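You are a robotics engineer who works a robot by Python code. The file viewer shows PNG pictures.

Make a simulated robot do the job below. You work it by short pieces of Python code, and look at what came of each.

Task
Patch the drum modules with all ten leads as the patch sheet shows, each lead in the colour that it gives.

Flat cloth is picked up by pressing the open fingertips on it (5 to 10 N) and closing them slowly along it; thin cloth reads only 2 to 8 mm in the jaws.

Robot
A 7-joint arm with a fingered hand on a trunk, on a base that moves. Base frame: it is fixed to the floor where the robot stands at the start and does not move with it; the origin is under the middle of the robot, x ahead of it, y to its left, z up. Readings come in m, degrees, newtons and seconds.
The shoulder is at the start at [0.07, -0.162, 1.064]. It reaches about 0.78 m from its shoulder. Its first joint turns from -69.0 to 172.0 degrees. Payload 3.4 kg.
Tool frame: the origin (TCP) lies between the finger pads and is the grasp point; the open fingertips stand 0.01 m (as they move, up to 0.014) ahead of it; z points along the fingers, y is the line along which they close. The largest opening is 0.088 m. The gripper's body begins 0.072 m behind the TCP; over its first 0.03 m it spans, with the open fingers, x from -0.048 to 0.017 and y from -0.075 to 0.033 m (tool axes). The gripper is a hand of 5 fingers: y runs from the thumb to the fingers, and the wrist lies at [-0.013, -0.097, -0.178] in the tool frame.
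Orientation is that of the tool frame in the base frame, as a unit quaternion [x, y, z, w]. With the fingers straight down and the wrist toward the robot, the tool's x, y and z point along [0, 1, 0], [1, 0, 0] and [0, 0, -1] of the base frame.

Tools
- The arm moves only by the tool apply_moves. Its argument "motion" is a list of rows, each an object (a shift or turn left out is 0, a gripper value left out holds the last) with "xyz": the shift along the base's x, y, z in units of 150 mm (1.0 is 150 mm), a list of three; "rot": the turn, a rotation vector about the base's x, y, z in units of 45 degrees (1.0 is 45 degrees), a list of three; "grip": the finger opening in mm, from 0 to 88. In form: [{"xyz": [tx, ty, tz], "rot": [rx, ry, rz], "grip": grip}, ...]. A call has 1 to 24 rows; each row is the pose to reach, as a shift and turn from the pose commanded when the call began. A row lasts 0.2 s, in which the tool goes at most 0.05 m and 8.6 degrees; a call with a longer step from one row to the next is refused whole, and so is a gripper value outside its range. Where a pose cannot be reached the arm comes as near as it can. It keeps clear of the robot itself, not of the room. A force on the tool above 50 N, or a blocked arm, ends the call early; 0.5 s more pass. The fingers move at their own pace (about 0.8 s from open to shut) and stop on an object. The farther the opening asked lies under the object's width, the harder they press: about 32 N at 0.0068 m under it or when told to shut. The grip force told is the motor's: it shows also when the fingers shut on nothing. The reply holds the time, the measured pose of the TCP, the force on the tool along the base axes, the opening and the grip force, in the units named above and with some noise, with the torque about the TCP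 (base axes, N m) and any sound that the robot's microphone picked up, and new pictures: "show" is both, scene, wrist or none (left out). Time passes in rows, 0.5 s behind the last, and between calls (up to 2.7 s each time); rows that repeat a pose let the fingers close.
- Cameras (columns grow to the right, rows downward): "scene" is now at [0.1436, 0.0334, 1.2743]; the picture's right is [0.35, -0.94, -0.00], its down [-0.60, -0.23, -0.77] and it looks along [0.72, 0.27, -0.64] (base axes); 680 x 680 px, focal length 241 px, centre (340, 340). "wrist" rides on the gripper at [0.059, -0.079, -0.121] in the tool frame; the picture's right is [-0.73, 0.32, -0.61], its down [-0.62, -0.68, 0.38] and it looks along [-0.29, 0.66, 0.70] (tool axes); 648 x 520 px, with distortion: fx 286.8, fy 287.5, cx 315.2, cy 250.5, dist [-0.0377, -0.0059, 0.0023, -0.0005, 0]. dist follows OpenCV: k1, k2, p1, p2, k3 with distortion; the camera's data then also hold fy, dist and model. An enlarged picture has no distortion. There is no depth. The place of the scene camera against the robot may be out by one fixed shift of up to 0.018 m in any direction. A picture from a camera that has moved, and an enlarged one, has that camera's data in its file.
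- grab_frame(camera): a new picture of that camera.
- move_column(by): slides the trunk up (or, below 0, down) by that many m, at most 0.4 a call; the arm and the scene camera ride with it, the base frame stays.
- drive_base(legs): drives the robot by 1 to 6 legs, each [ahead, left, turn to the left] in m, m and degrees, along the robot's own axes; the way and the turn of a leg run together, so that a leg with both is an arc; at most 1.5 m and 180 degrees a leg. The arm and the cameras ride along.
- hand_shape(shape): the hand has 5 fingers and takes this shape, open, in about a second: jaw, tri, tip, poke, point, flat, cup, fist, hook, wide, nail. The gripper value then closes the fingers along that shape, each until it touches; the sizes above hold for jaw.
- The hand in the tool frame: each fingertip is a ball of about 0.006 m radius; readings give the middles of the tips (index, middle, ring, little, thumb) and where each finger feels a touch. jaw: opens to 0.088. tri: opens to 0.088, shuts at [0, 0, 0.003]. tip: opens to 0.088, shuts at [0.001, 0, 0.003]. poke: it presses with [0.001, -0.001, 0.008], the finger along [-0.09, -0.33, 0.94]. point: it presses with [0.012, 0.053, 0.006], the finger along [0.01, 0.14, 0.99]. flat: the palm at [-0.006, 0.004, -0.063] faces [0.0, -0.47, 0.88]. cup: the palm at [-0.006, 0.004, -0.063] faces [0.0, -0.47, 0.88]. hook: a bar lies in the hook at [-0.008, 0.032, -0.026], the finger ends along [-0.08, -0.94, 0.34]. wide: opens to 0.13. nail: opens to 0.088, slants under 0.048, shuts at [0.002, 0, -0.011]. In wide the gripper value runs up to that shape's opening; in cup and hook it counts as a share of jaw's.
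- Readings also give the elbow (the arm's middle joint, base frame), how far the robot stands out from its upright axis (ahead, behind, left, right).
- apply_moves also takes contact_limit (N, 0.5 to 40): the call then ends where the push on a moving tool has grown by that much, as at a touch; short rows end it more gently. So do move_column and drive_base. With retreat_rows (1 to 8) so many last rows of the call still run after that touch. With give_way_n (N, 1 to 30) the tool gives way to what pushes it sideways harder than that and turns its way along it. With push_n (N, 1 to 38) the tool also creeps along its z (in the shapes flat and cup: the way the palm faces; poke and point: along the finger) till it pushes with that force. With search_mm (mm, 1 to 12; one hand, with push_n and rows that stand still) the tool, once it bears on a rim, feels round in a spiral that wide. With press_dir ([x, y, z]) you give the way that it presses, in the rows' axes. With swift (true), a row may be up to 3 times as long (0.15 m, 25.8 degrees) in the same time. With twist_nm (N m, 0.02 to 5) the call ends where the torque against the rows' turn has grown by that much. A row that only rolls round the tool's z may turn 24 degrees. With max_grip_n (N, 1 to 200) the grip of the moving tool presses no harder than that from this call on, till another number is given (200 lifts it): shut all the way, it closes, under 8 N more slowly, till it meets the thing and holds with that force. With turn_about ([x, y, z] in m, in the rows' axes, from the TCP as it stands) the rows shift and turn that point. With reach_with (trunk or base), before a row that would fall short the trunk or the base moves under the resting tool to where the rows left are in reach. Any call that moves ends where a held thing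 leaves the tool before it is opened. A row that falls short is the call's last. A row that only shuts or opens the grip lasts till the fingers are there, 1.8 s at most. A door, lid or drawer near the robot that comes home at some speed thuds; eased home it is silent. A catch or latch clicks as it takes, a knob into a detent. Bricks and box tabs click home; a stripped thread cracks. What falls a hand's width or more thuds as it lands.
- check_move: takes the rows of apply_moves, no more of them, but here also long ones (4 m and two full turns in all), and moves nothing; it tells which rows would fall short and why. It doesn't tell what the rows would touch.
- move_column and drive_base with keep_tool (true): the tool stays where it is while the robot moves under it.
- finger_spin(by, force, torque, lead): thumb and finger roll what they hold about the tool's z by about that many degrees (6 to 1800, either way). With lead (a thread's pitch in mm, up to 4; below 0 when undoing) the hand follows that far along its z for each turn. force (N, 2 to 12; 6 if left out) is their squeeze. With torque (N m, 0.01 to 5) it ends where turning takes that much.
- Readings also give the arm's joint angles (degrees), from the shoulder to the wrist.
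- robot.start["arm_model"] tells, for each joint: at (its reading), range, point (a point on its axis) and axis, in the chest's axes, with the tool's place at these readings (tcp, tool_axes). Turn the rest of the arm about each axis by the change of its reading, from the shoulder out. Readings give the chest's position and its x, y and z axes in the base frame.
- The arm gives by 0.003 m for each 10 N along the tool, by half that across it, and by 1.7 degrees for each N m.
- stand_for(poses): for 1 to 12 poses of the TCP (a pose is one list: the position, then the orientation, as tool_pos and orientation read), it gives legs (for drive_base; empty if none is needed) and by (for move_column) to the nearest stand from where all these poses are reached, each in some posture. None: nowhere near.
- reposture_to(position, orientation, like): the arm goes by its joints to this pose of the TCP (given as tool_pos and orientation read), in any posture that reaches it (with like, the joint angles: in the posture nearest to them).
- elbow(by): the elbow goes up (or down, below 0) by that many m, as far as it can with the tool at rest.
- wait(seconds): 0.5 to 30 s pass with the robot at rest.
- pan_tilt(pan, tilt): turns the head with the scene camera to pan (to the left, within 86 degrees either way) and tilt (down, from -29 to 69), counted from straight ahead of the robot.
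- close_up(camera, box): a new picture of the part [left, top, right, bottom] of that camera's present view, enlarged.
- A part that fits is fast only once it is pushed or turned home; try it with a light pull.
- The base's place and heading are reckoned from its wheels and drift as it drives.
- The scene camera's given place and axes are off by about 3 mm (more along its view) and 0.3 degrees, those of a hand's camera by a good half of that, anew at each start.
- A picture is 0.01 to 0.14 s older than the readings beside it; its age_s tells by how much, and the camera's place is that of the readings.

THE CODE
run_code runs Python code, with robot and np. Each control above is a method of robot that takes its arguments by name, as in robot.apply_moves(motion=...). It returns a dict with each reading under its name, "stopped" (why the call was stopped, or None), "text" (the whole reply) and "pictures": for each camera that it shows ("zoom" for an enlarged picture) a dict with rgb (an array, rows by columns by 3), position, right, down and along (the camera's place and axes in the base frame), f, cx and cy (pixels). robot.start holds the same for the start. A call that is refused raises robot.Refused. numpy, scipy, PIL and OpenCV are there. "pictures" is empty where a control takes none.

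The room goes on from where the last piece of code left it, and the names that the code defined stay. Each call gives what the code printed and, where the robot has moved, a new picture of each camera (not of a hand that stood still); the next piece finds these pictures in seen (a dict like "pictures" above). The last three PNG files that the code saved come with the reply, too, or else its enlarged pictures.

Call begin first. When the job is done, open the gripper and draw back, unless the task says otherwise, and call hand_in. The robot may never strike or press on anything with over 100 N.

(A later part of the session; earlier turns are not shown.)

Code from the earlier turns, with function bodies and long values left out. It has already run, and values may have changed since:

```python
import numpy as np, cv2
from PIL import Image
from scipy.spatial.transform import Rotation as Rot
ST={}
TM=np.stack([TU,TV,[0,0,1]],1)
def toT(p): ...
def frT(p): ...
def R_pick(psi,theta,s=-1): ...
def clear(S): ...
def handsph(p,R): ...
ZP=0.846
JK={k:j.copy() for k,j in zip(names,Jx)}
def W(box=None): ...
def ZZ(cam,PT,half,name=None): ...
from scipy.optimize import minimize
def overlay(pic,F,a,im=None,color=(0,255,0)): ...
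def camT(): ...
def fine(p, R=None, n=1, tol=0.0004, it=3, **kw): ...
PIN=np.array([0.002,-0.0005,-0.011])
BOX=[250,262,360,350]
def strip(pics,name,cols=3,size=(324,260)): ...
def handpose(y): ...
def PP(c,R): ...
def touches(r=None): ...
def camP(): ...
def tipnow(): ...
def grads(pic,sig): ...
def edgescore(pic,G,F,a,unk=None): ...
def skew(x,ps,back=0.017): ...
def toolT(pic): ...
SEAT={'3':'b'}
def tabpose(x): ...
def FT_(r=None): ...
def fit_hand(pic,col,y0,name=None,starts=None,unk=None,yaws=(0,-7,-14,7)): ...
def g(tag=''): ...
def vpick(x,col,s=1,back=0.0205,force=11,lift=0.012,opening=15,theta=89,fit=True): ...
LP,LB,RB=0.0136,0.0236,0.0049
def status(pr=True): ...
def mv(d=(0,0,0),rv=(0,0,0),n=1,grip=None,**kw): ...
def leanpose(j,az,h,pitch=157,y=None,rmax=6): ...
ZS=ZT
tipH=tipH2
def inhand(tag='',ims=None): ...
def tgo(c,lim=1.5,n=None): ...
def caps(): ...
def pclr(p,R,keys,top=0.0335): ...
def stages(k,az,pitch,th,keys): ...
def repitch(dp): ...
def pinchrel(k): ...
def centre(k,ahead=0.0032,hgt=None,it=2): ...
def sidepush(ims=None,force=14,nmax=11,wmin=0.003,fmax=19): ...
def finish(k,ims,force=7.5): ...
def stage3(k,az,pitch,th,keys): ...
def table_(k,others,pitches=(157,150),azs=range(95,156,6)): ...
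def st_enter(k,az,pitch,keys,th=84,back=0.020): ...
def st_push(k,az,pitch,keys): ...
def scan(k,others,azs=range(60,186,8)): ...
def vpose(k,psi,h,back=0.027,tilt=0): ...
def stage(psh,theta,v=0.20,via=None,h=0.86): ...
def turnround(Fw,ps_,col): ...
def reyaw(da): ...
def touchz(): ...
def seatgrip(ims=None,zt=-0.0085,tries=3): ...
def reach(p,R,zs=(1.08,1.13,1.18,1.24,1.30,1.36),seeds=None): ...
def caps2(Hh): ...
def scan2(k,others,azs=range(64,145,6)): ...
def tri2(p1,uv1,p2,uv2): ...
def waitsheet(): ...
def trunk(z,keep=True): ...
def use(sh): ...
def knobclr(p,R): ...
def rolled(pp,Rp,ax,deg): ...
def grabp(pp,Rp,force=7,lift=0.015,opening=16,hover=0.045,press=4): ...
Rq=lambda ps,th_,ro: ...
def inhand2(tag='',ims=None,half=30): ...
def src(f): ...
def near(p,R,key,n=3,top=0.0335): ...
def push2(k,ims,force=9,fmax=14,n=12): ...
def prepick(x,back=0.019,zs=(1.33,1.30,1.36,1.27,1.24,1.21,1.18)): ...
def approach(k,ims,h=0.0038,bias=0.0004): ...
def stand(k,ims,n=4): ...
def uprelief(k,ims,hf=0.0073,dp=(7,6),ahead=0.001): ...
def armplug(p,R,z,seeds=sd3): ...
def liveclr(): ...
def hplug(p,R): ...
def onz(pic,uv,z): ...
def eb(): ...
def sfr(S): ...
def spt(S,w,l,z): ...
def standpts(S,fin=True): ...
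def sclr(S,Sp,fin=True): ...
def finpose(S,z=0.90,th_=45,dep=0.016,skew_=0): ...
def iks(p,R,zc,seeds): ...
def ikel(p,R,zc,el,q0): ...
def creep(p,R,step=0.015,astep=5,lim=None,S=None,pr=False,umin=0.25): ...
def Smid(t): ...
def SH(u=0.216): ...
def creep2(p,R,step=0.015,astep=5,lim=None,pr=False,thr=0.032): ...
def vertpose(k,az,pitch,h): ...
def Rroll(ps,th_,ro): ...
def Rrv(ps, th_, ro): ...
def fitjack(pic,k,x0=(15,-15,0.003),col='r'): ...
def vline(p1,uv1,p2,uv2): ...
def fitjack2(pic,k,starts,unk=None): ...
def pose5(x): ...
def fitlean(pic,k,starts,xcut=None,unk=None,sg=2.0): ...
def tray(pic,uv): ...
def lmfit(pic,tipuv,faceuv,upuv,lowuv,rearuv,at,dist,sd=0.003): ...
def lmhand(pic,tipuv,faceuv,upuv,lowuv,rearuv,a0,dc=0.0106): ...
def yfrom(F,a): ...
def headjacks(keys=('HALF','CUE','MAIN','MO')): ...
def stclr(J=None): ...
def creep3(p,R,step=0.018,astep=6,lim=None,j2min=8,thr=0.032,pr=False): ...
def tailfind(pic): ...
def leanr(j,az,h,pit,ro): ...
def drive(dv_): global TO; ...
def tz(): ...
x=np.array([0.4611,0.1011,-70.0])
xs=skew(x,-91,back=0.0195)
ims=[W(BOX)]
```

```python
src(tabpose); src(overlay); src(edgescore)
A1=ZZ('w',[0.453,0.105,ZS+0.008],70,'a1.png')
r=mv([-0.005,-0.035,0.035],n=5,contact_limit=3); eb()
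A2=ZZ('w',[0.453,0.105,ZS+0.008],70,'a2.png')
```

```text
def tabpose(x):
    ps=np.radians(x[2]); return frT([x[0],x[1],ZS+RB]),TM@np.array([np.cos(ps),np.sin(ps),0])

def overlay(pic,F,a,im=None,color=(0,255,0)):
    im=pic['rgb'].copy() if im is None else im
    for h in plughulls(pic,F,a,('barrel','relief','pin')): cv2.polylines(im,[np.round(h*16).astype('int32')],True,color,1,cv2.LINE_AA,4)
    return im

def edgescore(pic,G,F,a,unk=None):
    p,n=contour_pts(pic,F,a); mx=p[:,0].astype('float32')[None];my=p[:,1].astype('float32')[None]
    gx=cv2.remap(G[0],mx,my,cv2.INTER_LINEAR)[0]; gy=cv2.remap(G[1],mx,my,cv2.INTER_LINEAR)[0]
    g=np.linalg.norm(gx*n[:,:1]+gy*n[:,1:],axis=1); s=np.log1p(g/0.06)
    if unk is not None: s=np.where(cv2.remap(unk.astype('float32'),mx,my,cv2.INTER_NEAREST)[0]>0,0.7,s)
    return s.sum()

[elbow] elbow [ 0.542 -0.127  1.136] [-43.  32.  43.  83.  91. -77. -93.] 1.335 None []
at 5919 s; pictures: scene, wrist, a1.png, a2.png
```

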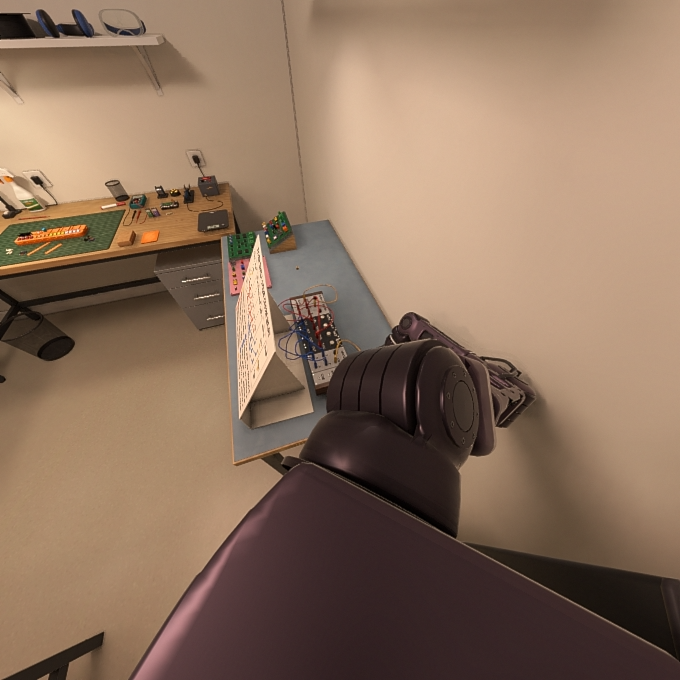

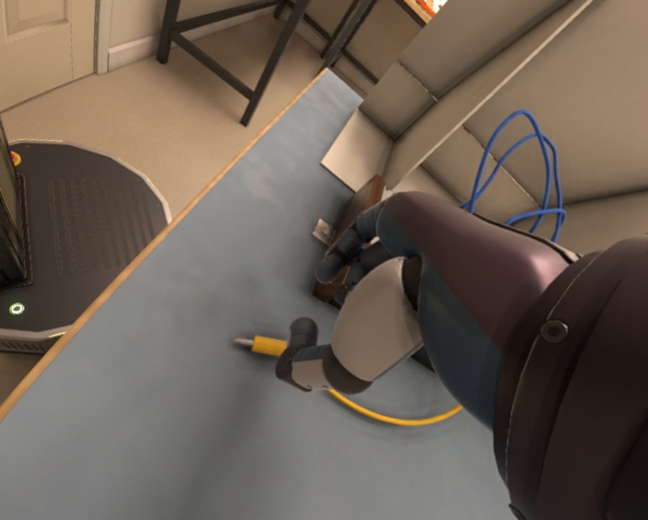

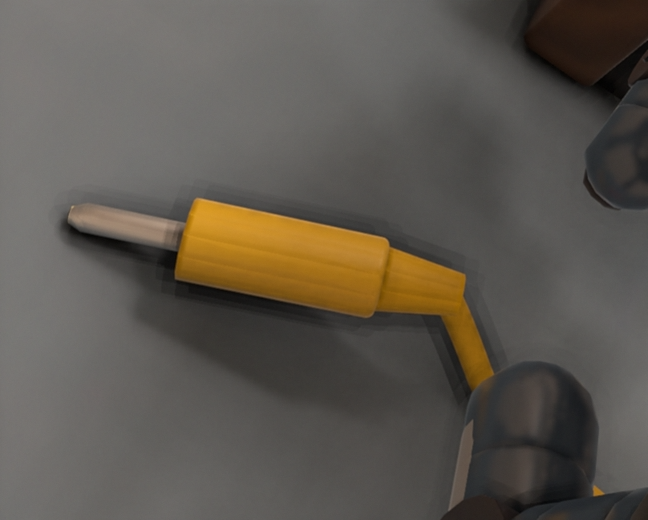

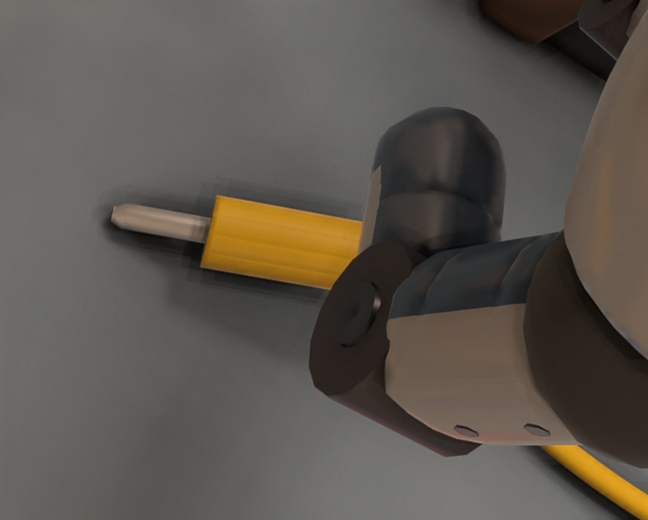

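```python
r=mv([0.003,0.07,-0.005],n=8,contact_limit=3); eb()
A3=ZZ('w',[0.453,0.105,ZS+0.008],70)
def pose5(y):
    ps=np.radians(y[3]); t=np.radians(y[4]); return frT(y[:3]),TM@np.array([np.cos(ps)*np.cos(t),np.sin(ps)*np.cos(t),-np.sin(t)])
def fit5(pics,y0,S=np.array([0.0007,0.0007,0.0007,2,3])):
    Gs=[grads(a,2.0) for a in pics]; best=None
    for t in (0,8,16):
      for dz in (0,0.002):
        y1=np.array(y0,float); y1[4]=t; y1[2]+=dz
        o=minimize(lambda y:-sum(edgescore(a,G,*pose5(y1+y*S)) for a,G in zip(pics,Gs)),np.zeros(5),method='Nelder-Mead',options=dict(initial_simplex=np.vstack([np.zeros(5),np.eye(5)*1.5]),xatol=0.05,fatol=0.05))
        if best is None or o.fun<best[0]: best=(o.fun,y1+o.x*S)
    return best
f0=onz(A1,(186,240),ZS+0.0055); print(f0,RB)
b=fit5([A1,A3],[f0[0],f0[1],ZS+0.0052,-70,0]); print(b)
Image.fromarray(overlay(A1,*pose5(b[1]))).save('a1.png'); Image.fromarray(overlay(A3,*pose5(b[1]))).save('a2.png')
```

```text
[elbow] elbow [ 0.523 -0.055  1.138] [-31.  42.  37.  64.  93. -78. -98.] 1.333 None []
[0.4594 0.0899 0.8055] 0.0049
(np.float64(-391.83454620294697), array([  0.4593,   0.0897,   0.8056, -76.0373,  18.2627]))
at 5923 s; pictures: scene, wrist, a1.png, a2.png
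```

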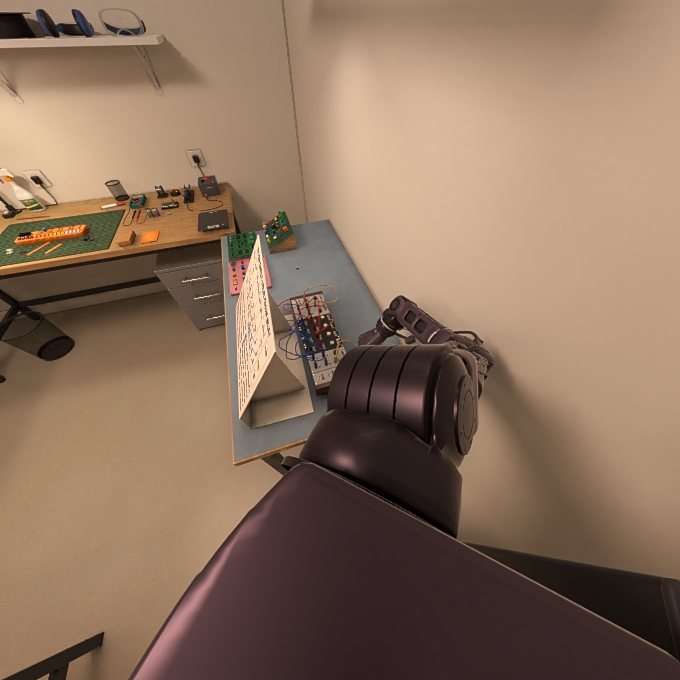

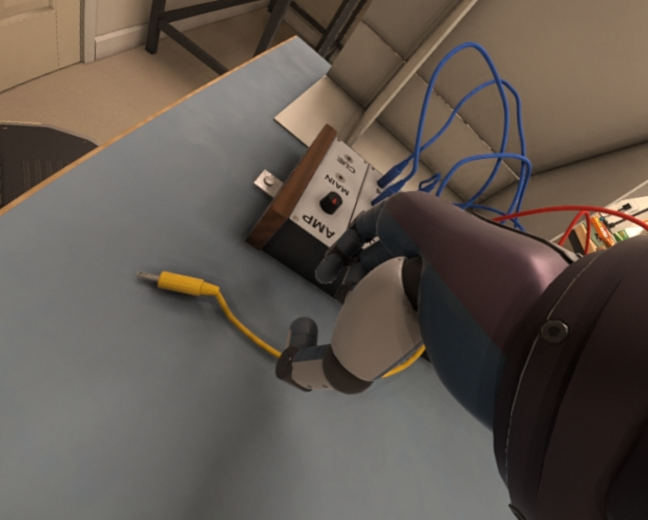

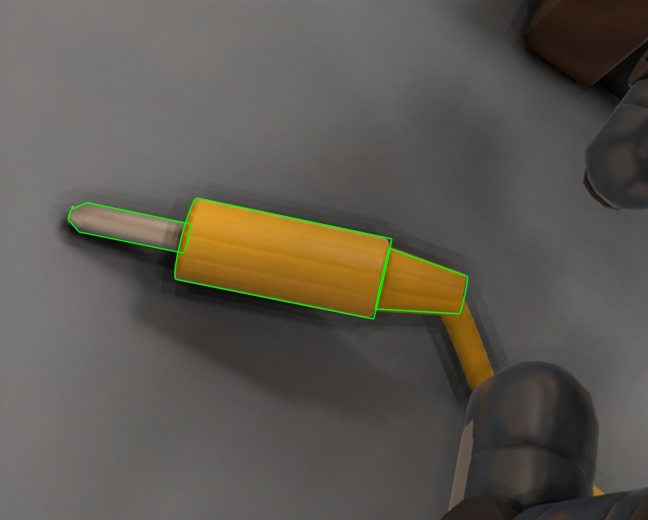

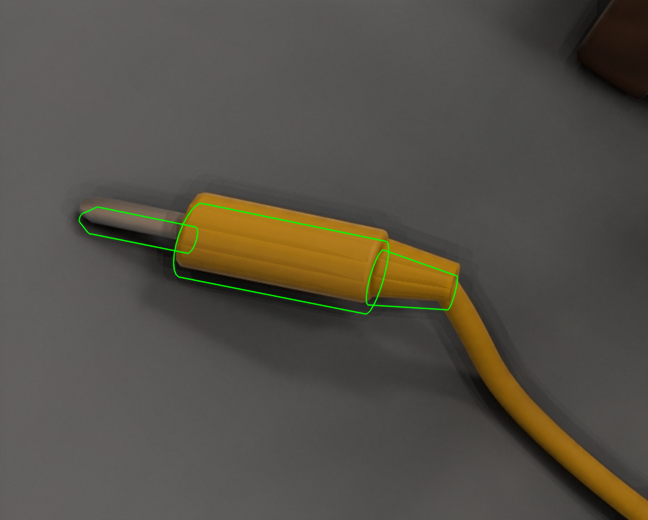

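```python
Y5=b[1].copy(); Y5[0]-=0.0004
def airpinch(y,psh,theta,back,roll=0,dz=0.0):
    ps=np.radians(y[3]); t=np.radians(y[4]); a=np.array([np.cos(ps)*np.cos(t),np.sin(ps)*np.cos(t),-np.sin(t)])
    R=R_pick(psh,theta,1)
    if roll: R=Rot.from_rotvec(a*roll,degrees=True)*R
    c=np.array(y[:3])-a*back+[0,0,dz]
    return c-R.apply(PIN),R
for psh in (-78,-84):
  for roll in (0,6,-6):
    pp,Rp=airpinch(Y5,psh,102,0.0185,roll)
    c=clear(handsph(pp,Rp))
    print(psh,roll,Rp.apply([0,1,0]).round(2),{k:c[k] for k in('wall','table','case')},reach(pp,Rp,zs=(1.30,1.335),seeds=[ST['r']['joint angles']]))
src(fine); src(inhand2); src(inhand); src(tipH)
```

```text
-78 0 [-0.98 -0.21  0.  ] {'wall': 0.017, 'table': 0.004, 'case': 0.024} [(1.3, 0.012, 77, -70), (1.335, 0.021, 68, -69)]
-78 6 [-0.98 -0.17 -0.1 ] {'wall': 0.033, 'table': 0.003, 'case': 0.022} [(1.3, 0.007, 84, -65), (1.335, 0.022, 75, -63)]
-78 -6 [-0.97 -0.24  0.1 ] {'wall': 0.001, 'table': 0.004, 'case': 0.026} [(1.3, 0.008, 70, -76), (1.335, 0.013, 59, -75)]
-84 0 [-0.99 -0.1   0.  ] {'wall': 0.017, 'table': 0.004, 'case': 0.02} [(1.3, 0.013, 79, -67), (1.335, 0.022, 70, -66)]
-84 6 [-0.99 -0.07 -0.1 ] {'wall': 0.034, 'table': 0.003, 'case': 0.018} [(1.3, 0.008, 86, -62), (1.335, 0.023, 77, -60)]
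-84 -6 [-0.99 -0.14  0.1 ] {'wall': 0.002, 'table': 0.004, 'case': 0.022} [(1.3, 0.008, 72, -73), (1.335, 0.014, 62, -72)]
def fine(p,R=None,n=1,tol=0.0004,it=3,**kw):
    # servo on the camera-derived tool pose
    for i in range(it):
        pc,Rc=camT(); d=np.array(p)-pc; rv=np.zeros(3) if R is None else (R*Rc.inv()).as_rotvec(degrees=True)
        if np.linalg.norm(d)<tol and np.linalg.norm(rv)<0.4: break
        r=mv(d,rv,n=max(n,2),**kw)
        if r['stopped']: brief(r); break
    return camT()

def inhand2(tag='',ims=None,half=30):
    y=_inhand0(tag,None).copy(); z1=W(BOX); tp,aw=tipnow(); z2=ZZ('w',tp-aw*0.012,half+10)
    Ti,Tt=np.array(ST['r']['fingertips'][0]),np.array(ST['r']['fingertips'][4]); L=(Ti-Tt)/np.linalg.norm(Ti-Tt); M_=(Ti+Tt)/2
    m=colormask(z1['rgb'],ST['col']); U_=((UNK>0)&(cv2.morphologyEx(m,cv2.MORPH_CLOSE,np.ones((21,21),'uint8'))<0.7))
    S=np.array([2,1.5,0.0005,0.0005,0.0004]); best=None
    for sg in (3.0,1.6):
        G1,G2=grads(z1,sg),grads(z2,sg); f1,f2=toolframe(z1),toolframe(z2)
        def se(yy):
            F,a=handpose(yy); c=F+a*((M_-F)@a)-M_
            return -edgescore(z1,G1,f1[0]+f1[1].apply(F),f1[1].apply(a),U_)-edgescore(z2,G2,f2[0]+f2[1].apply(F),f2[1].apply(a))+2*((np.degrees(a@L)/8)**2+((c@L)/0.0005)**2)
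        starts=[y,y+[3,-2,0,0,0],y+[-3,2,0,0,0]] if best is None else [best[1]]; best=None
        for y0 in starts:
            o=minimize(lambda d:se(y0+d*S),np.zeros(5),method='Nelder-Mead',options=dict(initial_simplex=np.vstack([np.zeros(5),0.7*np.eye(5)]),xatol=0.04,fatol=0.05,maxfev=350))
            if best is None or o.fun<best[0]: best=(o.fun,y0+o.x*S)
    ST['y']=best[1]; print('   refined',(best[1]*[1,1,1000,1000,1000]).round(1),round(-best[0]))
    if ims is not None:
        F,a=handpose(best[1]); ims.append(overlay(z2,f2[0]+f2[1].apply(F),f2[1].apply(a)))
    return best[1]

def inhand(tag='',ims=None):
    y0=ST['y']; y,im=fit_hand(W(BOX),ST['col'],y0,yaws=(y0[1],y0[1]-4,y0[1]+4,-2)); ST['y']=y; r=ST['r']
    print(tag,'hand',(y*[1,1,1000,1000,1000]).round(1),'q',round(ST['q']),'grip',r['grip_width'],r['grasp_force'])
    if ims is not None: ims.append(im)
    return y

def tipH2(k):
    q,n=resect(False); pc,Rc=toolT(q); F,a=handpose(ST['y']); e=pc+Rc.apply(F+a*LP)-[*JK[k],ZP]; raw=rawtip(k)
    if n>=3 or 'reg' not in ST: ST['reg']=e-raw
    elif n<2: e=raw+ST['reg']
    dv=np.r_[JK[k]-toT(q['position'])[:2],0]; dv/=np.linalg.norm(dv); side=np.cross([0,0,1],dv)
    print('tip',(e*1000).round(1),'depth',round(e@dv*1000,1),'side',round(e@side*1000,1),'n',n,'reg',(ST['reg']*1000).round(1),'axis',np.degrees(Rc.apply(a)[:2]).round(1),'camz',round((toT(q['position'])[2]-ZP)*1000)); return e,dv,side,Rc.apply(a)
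at 5923 s; pictures: none, as the robot has not moved
```

```python
pp,Rp=airpinch(Y5,-79,102,0.0185,3)
r=mv(grip=17,n=3,max_grip_n=5)
ok=creep3(pp+[0,0,0.028],Rp,thr=0.03,step=0.012,lim=5,pr=False); status()
A4=ZZ('w',[0.456,0.100,ZS+0.008],60)
b=fit5([A4],Y5); print(b)
Image.fromarray(overlay(A4,*pose5(Y5))).save('a1.png')
```

```text
[e-] [e-] [e-] [e-] [e-] elbow [ 0.504 -0.142  1.093] [ -34.   22.   51.   80.   77.  -78. -118.] 1.333 None []
stand (0.227, 0.191)
TCP [0.455 0.11  0.83 ] zc 1.33 J [ -34.   22.   51.   80.   77.  -78. -118.] arm {'wall': 0.031} hand {}
(np.float64(-250.29343570486168), array([  0.4565,   0.0888,   0.8053, -75.456 ,  17.0068]))
at 5933 s; pictures: scene, wrist, a1.png
```

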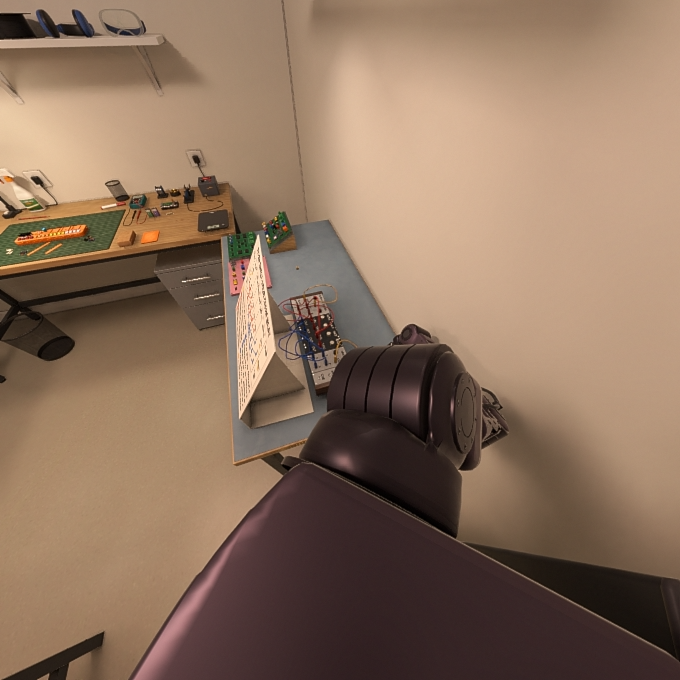

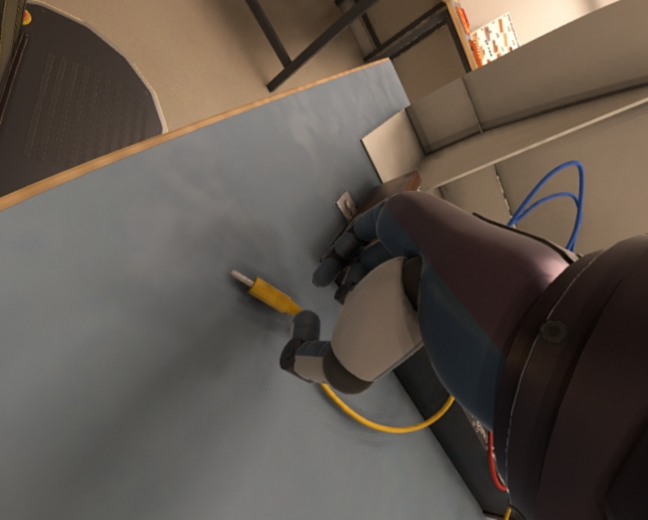

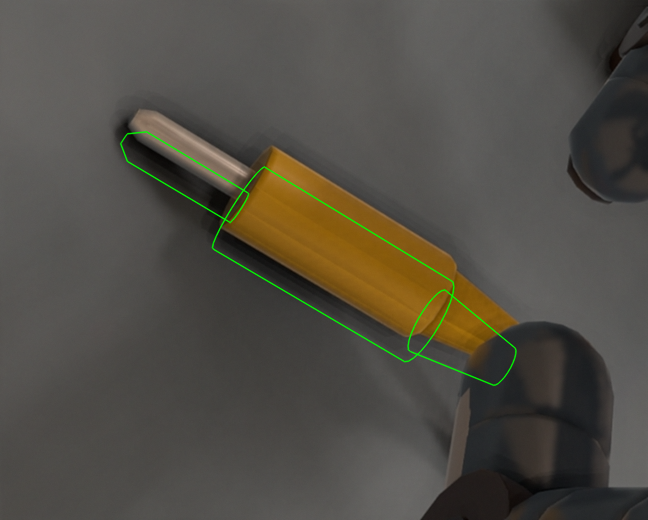

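```python
Y5=b[1].copy()
pp,Rp=airpinch(Y5,-78,101,0.0185,3)
fine(pp+[0,0,0.013],Rp,contact_limit=3,it=2)
A4=ZZ('w',[0.455,0.097,ZS+0.008],55)
b=fit5([A4],Y5); print(b); eb()
Image.fromarray(overlay(A4,*pose5(Y5))).save('a1.png')
```

```text
(np.float64(-262.94340304017436), array([  0.4579,   0.0899,   0.8046, -76.1157,  17.5757]))
elbow [ 0.511 -0.134  1.105] [ -36.   26.   44.   76.   82.  -73. -120.] 1.335 None []
at 5935 s; pictures: scene, wrist, a1.png
```

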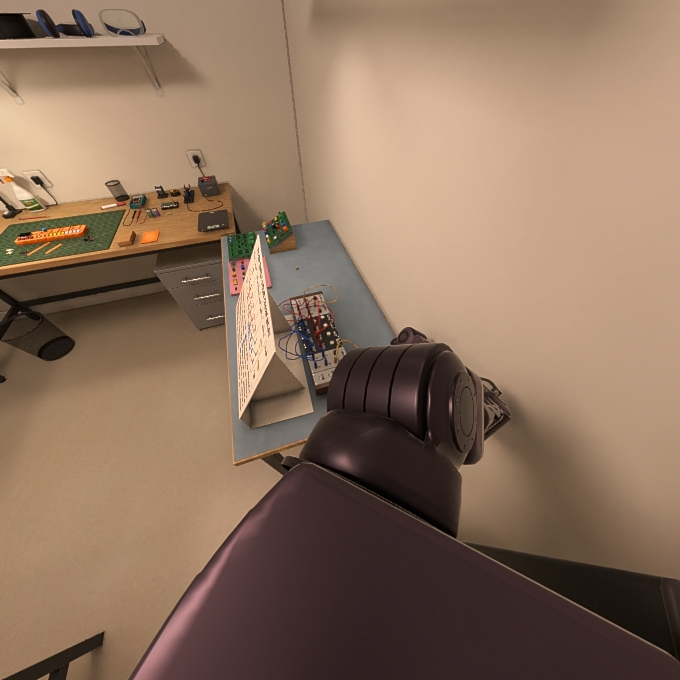

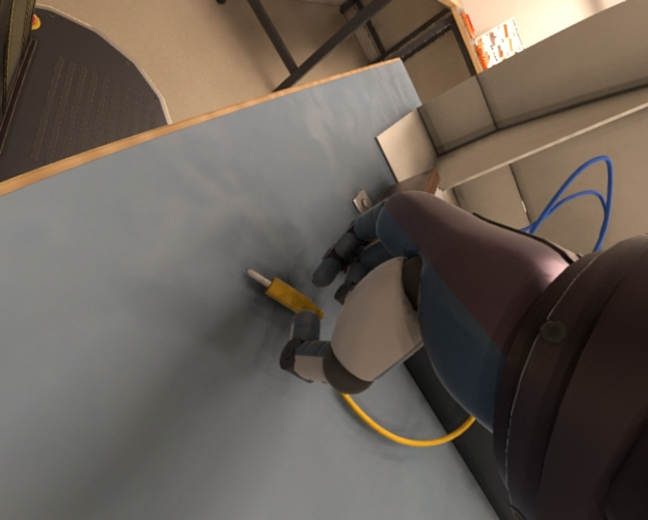

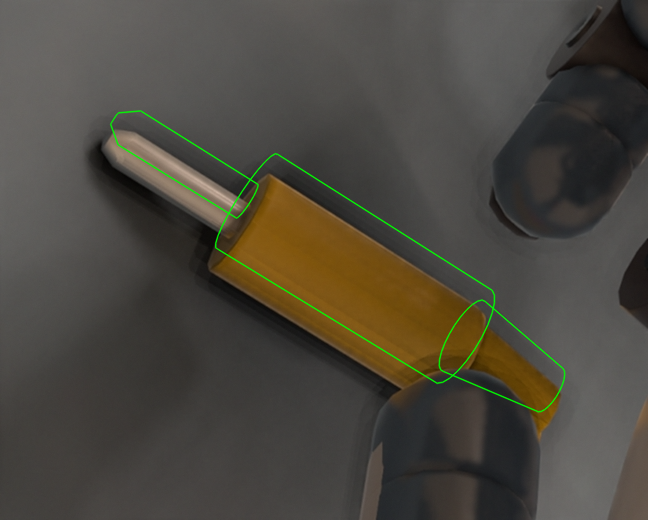

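```python
Y5=np.array([0.4577,0.0897,0.8050,-76,17.5])
pp,Rp=airpinch(Y5,-78,101,0.0183,3,dz=0.0003)
d=pp-camT()[0]; print((d*1000).round(1))
r=mv(d,n=6,contact_limit=2); print(r['stopped'],FT_().round(1),touches(),(camT()[0]-pp).round(4))
z=W(BOX); A4=ZZ('w',[0.455,0.100,ZS+0.008],55)
b=fit5([A4],Y5); print(b)
Ti,Tt=np.array(ST['r']['fingertips'][0]),np.array(ST['r']['fingertips'][4])
pc,Rc=toolT(A4); F,a=pose5(b[1]); F=toT(F); a=TM.T@a
Ft=Rc.inv().apply(F-pc); at=Rc.inv().apply(a); M_=(Ti+Tt)/2; back=(Ft-M_)@at; print('back',back*1000,'axis pt - mid',((Ft-at*back-M_)*1000).round(1),'axis',at.round(2),Ti,Tt)
Image.fromarray(overlay(A4,*pose5(b[1]))).save('a1.png')
```

```text
[  0.9   0.  -11.9]
None [0.  0.1 1.6] none [ 0.0011 -0.0021  0.0004]
(np.float64(-276.5580729408392), array([  0.4594,   0.0884,   0.8059, -73.025 ,  12.102 ]))
back 18.31652450495607 axis pt - mid [-0.   0.2  2. ] axis [ 1.   -0.09  0.03] [ 0.0014  0.015  -0.0105] [ 0.0014 -0.0159 -0.0121]
at 5937 s; pictures: scene, wrist, a1.png
```

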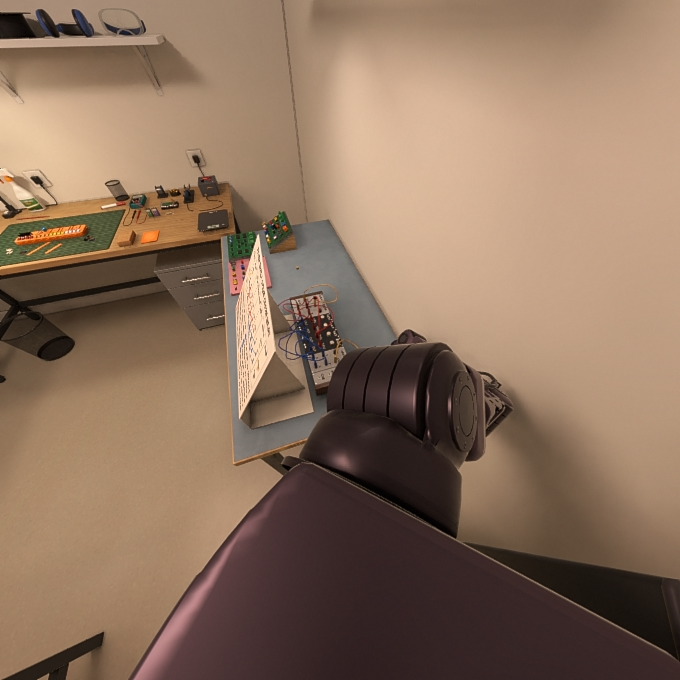

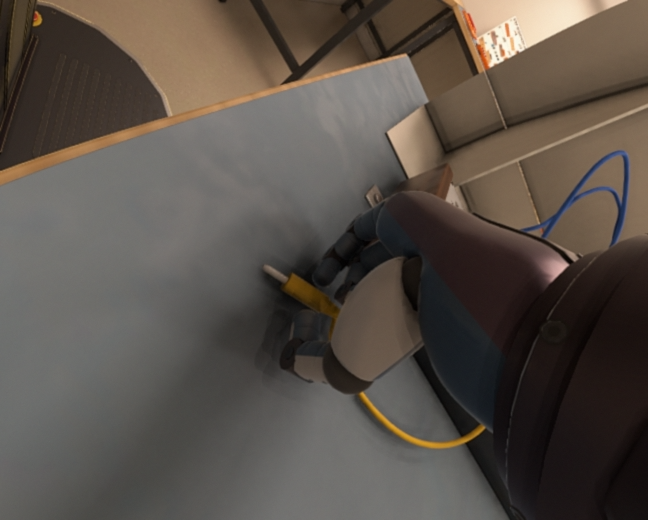

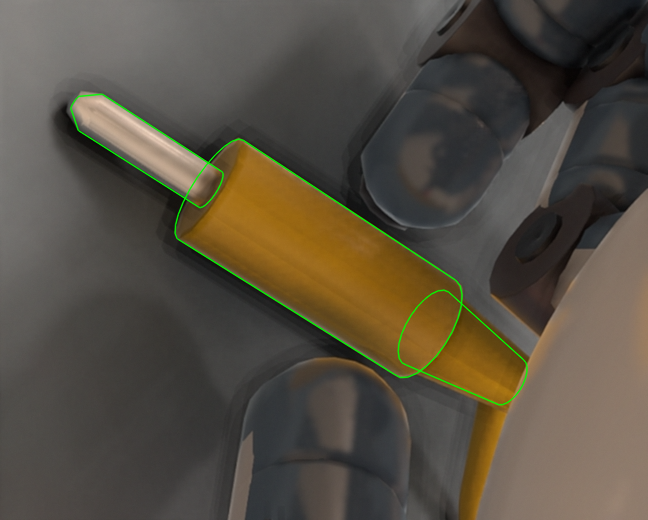

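```python
c0=camP(); R1=Rot.from_rotvec(np.array([np.cos(np.radians(-76)),np.sin(np.radians(-76)),0])*3,degrees=True)*R_pick(-76,95,1)
p1=c0+np.array([-0.0002,0.0008,-0.0015])-R1.apply(PIN); p0,R0=camT()
r=mv(p1-p0,(R1*R0.inv()).as_rotvec(degrees=True),n=4,contact_limit=2.5); print(r['stopped'],FT_().round(1),touches(),camP().round(4)); eb()
def relplug(Y):
    A4=ZZ('w',[0.455,0.100,ZS+0.008],55); b=fit5([A4],Y); print(b)
    Ti,Tt=np.array(ST['r']['fingertips'][0]),np.array(ST['r']['fingertips'][4])
    pc,Rc=toolT(A4); F,a=pose5(b[1]); F=toT(F); a=TM.T@a
    Ft=Rc.inv().apply(F-pc); at=Rc.inv().apply(a); M_=(Ti+Tt)/2; back=(Ft-M_)@at; print('back',back*1000,'axis pt - mid',((Ft-at*back-M_)*1000).round(1),'axis',at.round(2))
    Image.fromarray(overlay(A4,*pose5(b[1]))).save('a1.png'); return b[1]
Y5=relplug(b[1])
```

```text
None [ 0.3  0.5 -0.1] none [0.4528 0.1062 0.8097]
elbow [ 0.526 -0.098  1.12 ] [ -36.   35.   32.   69.   91.  -69. -119.] 1.333 None []
(np.float64(-263.6531227425518), array([  0.4572,   0.0885,   0.8062, -72.3761,  11.6731]))
back 19.20285098058659 axis pt - mid [ 0.1  1.1 -0.1] axis [ 0.99 -0.05  0.12]
at 5938 s; pictures: scene, wrist, a1.png
```

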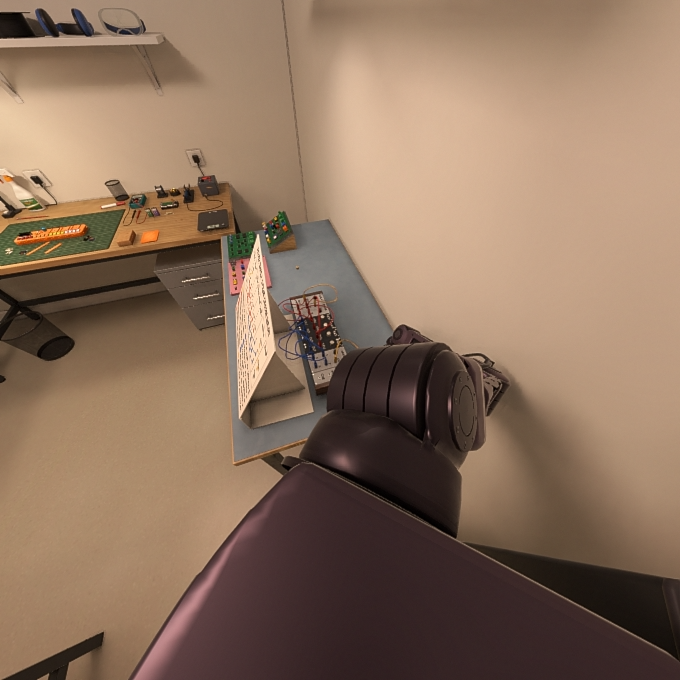

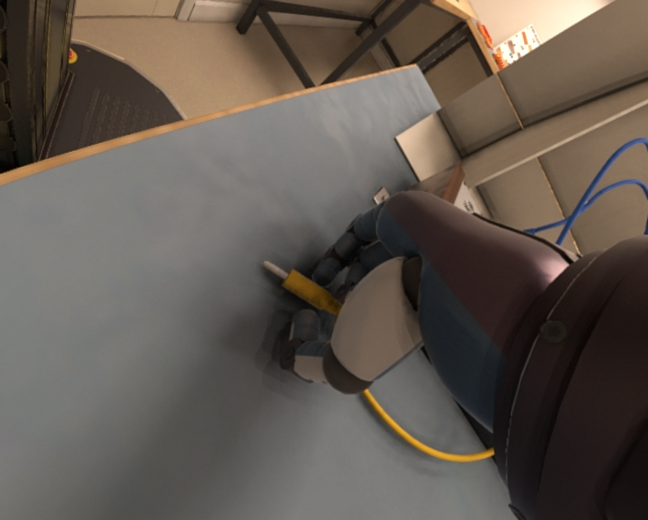

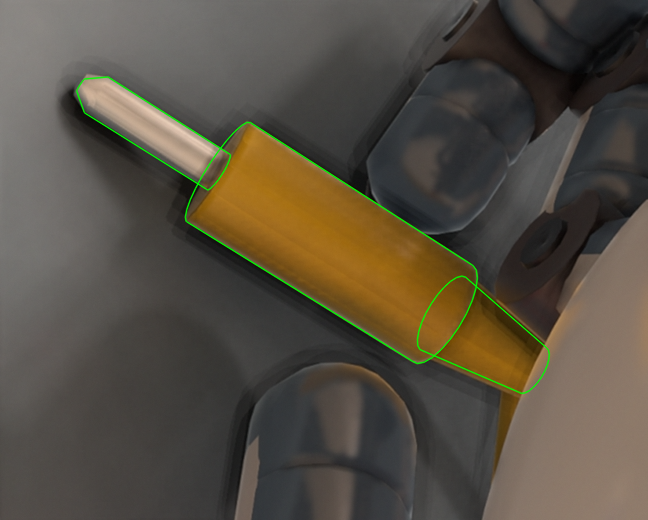

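```python
r=mv(grip=0,n=6,max_grip_n=4); g('soft'); ims=[W(BOX)]
r=mv(grip=0,n=4,max_grip_n=6); g('firm')
if r['grip_width']>0.004:
    r=mv([0,0,0.012],n=2); g('lift'); ST['col']='y'; ST['y']=np.array([-83,-3,0.0185,-0.0027,-0.001])
    y,im=fit_hand(W(BOX),'y',ST['y'],yaws=(0,-6)); ST['y']=y; ims.append(im); print('in hand',(y*[1,1,1000,1000,1000]).round(1),'off',(ST['off']*1000).round(1),round(ST['q']))
strip(ims,'a.png'); eb()
```

```text
[elbow] soft w 4.8 N 4.2 Fz -0.1 tips [ 1.9  6.2 -9.8] [  2.3 -10.7 -11.8] t [  2.6   2.7 -11.2] [  1.7  -5.9 -11.8]
firm w 4.5 N 6.3 Fz -0.6 tips [  2.6   5.7 -10.7] [  2.3 -10.7 -11.8] t [  1.6   2.8 -10.9] [  1.3  -7.  -12.4]
lift w 4.4 N 5.8 Fz 0.0 tips [  2.6   5.7 -10.7] [  2.3 -10.7 -11.8] t [  2.9   3.  -11.4] [  2.2  -7.  -12.5]
in hand [-75.6  -3.3  18.8   2.   -1.8] off [ 0.4  0.2 -1.6] 209
elbow [ 0.513 -0.111  1.107] [ -34.   30.   41.   72.   82.  -76. -117.] 1.335 None []
at 5943 s; pictures: scene, wrist, a.png
```

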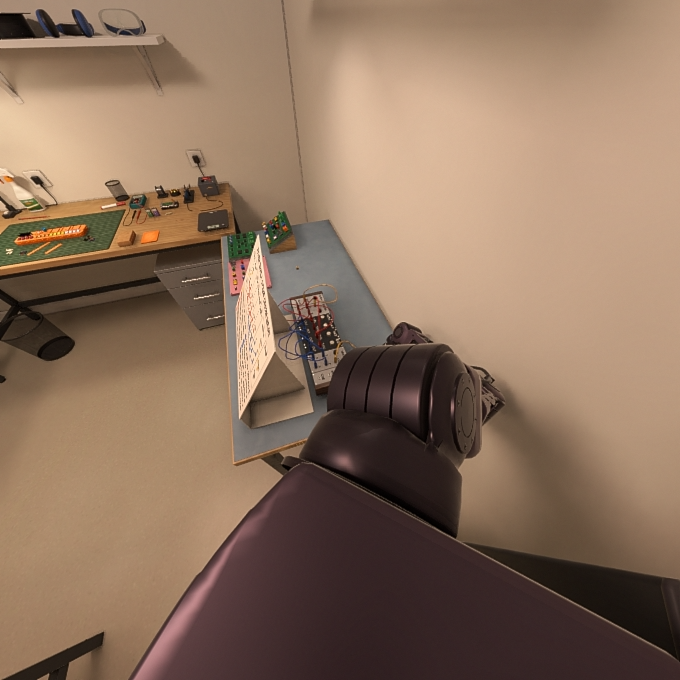

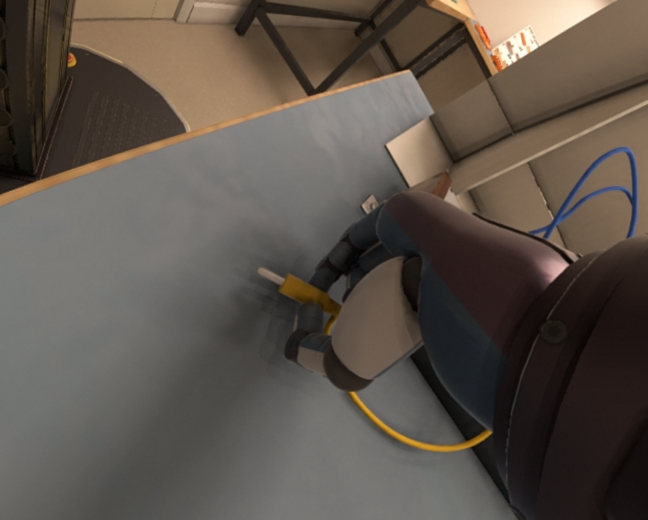

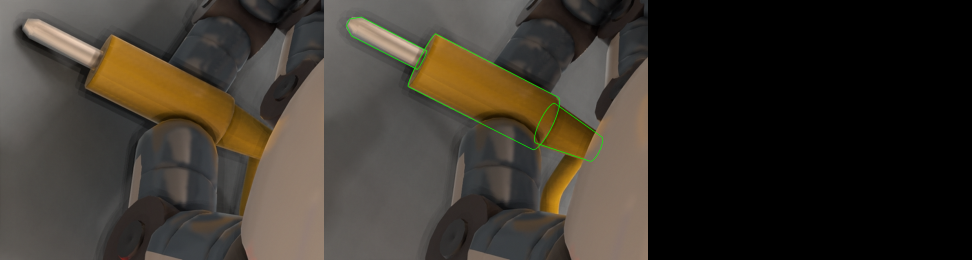

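```python
ok=creep3(*PP([0.45,0.115,0.87],R_pick(-86,104,1)),thr=0.035,step=0.015); g('a')
if ok: ok=creep3(*PP([0.425,0.125,0.91],R_pick(-88,122,1)),thr=0.035,step=0.015); g('b')
ims=[]; inhand('',ims); strip(ims,'a.png'); status()
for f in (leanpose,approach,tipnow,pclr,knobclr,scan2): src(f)
print(JK['MAIN'])
```

```text
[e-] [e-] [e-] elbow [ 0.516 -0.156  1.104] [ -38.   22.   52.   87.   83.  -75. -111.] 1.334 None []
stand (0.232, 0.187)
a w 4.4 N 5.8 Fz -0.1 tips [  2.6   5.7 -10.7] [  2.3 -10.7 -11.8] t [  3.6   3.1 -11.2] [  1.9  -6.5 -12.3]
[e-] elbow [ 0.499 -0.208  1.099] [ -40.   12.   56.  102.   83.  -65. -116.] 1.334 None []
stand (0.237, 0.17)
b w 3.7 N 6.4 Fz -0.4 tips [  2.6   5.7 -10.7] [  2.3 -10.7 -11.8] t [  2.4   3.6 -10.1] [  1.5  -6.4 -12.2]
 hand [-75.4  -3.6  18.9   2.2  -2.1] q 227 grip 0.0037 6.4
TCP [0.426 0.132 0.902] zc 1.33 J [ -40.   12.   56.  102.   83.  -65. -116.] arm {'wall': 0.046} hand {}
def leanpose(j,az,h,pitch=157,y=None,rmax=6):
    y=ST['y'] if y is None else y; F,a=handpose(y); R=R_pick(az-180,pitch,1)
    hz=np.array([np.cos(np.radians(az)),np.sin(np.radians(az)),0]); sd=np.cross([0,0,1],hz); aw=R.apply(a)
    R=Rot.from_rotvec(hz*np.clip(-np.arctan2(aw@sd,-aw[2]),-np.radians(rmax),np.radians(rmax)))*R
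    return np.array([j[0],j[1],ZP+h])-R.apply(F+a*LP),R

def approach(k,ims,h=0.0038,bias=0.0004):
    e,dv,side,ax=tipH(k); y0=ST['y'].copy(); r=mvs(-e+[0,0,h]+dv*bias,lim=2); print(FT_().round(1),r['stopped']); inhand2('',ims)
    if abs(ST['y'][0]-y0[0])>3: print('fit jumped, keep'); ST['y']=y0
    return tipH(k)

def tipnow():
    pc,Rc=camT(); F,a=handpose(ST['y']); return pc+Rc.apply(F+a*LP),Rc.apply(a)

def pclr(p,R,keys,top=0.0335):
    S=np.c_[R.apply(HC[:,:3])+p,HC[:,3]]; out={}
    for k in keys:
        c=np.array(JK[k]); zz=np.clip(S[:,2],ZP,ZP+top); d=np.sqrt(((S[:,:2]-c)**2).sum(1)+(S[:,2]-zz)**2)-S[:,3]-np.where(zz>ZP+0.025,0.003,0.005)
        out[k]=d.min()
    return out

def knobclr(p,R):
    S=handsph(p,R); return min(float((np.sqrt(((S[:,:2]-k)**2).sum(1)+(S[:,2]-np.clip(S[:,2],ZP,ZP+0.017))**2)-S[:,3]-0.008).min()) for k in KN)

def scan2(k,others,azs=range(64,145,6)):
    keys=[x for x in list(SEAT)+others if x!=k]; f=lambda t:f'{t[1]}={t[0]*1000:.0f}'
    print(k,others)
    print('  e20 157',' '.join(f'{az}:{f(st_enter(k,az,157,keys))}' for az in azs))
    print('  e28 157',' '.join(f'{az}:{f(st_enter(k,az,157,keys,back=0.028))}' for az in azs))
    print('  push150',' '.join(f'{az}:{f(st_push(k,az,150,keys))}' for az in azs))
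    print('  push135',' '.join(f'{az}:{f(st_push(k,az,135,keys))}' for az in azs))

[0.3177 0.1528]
at 5951 s; pictures: scene, wrist, a.png
```

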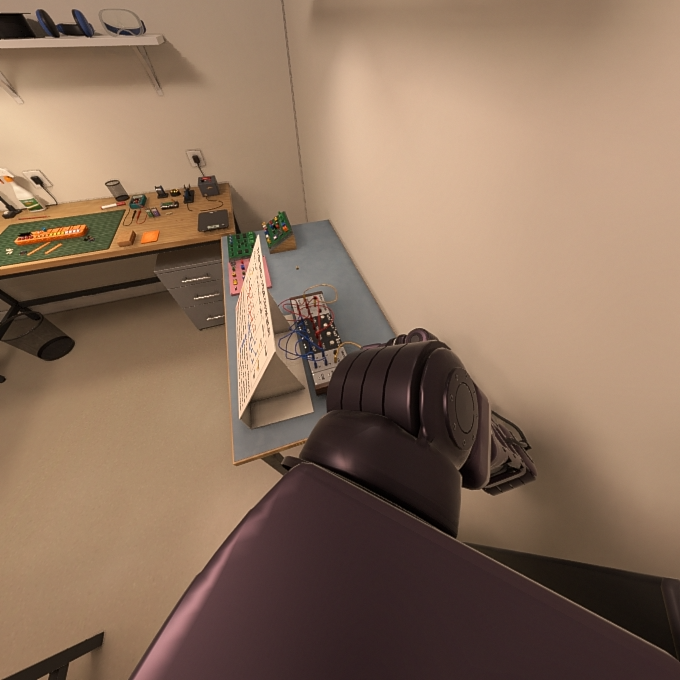

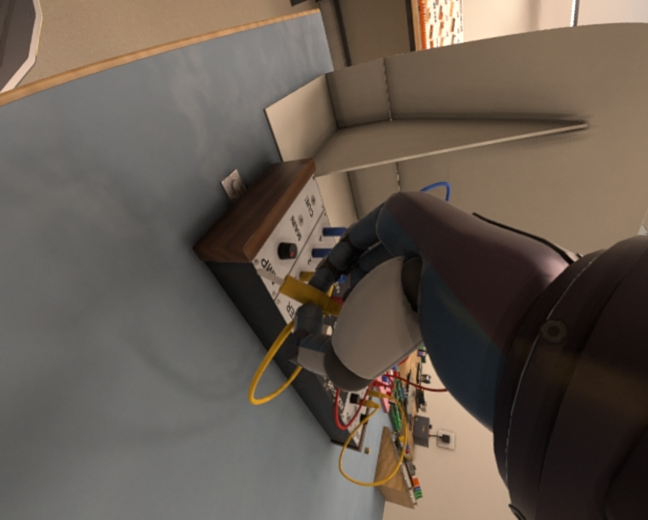

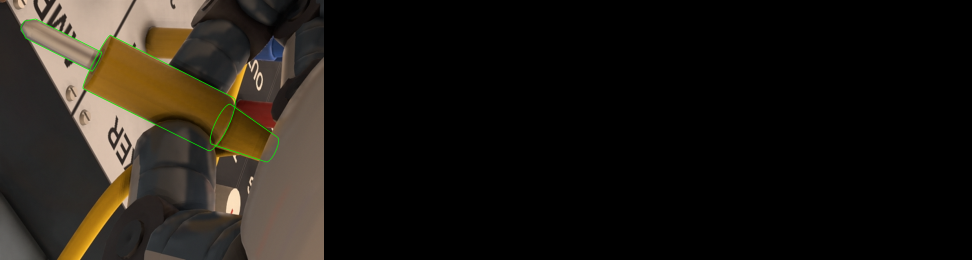

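```python
k='MAIN'; j=JK[k]
for az in (110,118,126):
  for pitch in (150,155):
    p,R=leanpose(j,az,0.0,pitch); c=pclr(p,R,list(SEAT)); kk=min(c,key=c.get); cl=clear(handsph(p,R))
    F,a=handpose(ST['y'])
    print(az,pitch,'lean',np.degrees(np.arccos(-R.apply(a)[2])).round(1),kk,round(c[kk],3),'knob',round(knobclr(p,R),3),{n:cl[n] for n in('table','case','fin','sheet')},reach(p,R,zs=(1.22,1.26,1.30,1.33),seeds=[[-35,31,44,87,108,-69,-153]]))
```

```text
110 150 lean 15.3 2 0.018 knob 0.008 {'table': 0.059, 'case': 0.024, 'fin': 0.042, 'sheet': 0.069} [(1.22, 0.038, 112, -50), (1.26, 0.055, 104, -51), (1.3, 0.073, 95, -53), (1.33, 0.086, 88, -54)]
110 155 lean 10.3 MO 0.021 knob 0.007 {'table': 0.048, 'case': 0.025, 'fin': 0.044, 'sheet': 0.071} [(1.22, 0.052, 111, -51), (1.26, 0.069, 103, -52), (1.3, 0.085, 94, -54), (1.33, 0.097, 86, -56)]
118 150 lean 15.3 MO 0.017 knob 0.008 {'table': 0.059, 'case': 0.024, 'fin': 0.047, 'sheet': 0.073} [(1.22, 0.032, 107, -57), (1.26, 0.048, 100, -58), (1.3, 0.064, 91, -60), (1.33, 0.076, 83, -61)]
118 155 lean 10.3 MO 0.018 knob 0.006 {'table': 0.048, 'case': 0.025, 'fin': 0.048, 'sheet': 0.074} [(1.22, 0.044, 106, -58), (1.26, 0.059, 98, -60), (1.3, 0.074, 89, -62), (1.33, 0.102, 81, -68)]
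126 150 lean 15.3 2 0.016 knob 0.009 {'table': 0.059, 'case': 0.024, 'fin': 0.049, 'sheet': 0.075} [(1.22, 0.028, 103, -65), (1.26, 0.042, 95, -66), (1.3, 0.058, 86, -67), (1.33, 0.07, 78, -68)]
126 155 lean 10.3 MO 0.017 knob 0.007 {'table': 0.048, 'case': 0.025, 'fin': 0.051, 'sheet': 0.077} [(1.22, 0.037, 102, -66), (1.26, 0.051, 94, -67), (1.3, 0.065, 84, -69)]
at 5951 s; pictures: none, as the robot has not moved
```

```python
ok=creep3(*PP([0.385,0.125,0.925],R_pick(-72,138,1)),thr=0.035,step=0.015); g('a')
trunk(1.29); eb()
ims=[]
if ok: ok=creep3(*leanpose(j,118,0.036,151),thr=0.035,step=0.015,lim=3); g('b')
inhand('',ims); strip(ims,'a.png'); status()
```

```text
elbow [ 0.495 -0.21   1.094] [ -40.   12.   54.  102.   94.  -64. -141.] 1.334 None []
stand (0.238, 0.143)
a w 3.8 N 6.2 Fz -0.3 tips [  2.6   5.7 -10.7] [  1.1 -12.  -12. ] t [  2.5   3.3 -11.2] [  1.1  -6.5 -12.5]
elbow [ 0.513 -0.215  1.068] [ -44.   13.   56.  110.   95.  -64. -133.] 1.293 None []
[e-] elbow [ 0.471 -0.177  1.028] [ -32.   14.   50.  102.  100.  -66. -150.] 1.289 None []
stand (0.211, 0.069)
b w 3.8 N 5.6 Fz -0.1 tips [  2.6   5.7 -10.7] [  1.1 -12.  -12. ] t [  2.6   2.8 -11.4] [  2.4  -7.3 -11.2]
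 hand [-77.2  -5.4  18.8   2.4  -2.2] q 179 grip 0.0038 5.6
TCP [0.304 0.168 0.91 ] zc 1.29 J [ -32.   14.   50.  102.  100.  -66. -150.] arm {} hand {}
at 5963 s; pictures: scene, wrist, a.png
```

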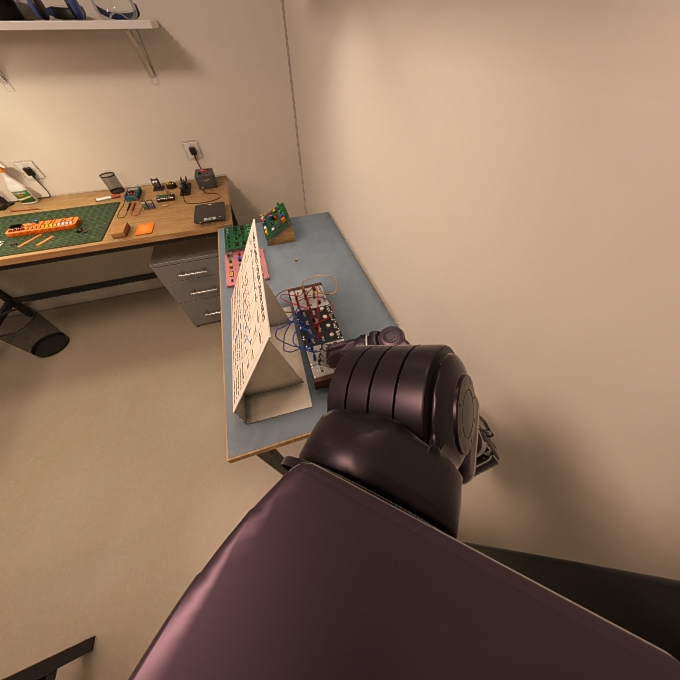

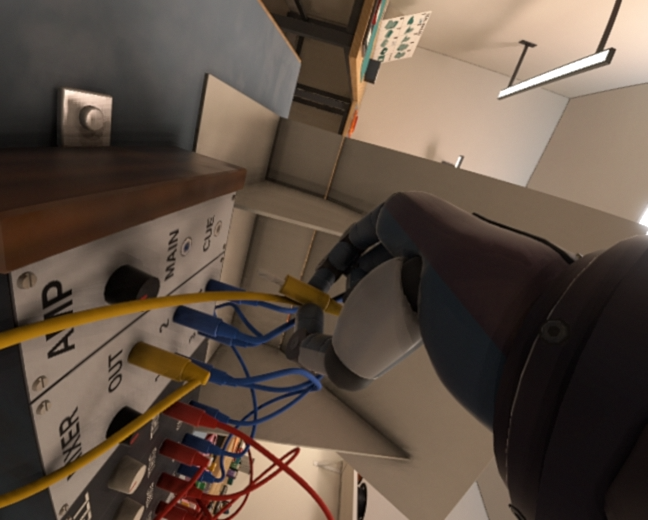

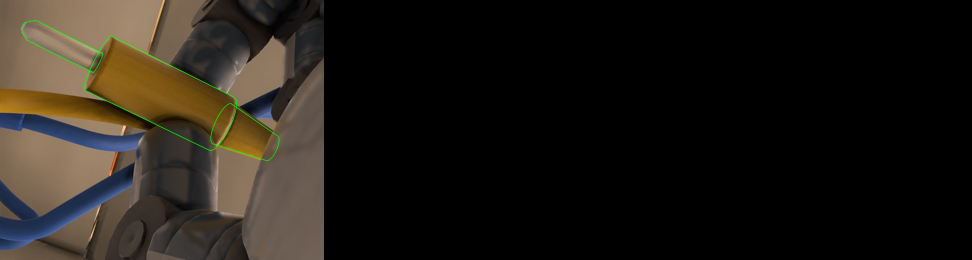

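```python
ims=[]
ok=creep3(*leanpose(j,118,0.013,151),thr=0.03,step=0.006,lim=2.5); g('b'); print(FT_())
ST.pop('reg',None); inhand2('',ims); tipH(k)
ims.append(ZZ('w',[*j,ZP+0.006],26)); strip(ims,'a.png'); status()
```

```text
elbow [ 0.462 -0.171  1.023] [ -30.   13.   49.   96.  101.  -67. -154.] 1.289 None []
stand (0.209, 0.065)
b w 3.8 N 6.0 Fz -0.5 tips [  2.6   5.7 -10.7] [  1.1 -12.  -12. ] t [  3.6   3.6 -10.6] [  2.1  -6.8 -12. ]
[-0.5283  0.7556 -0.5   ]
 hand [-77.4  -5.3  18.8   2.1  -2. ] q 209 grip 0.0038 6.0
   refined [-76.8  -5.   18.7   2.6  -2.3] 362
tip [ 1.2  0.8 14.4] depth -0.7 side -1.3 n 2 reg [ 1.7  1.4 -1.2] axis [  7.1 -13.8] camz 41
TCP [0.306 0.17  0.887] zc 1.29 J [ -30.   13.   49.   96.  101.  -67. -154.] arm {} hand {}
at 5966 s; pictures: scene, wrist, a.png
```

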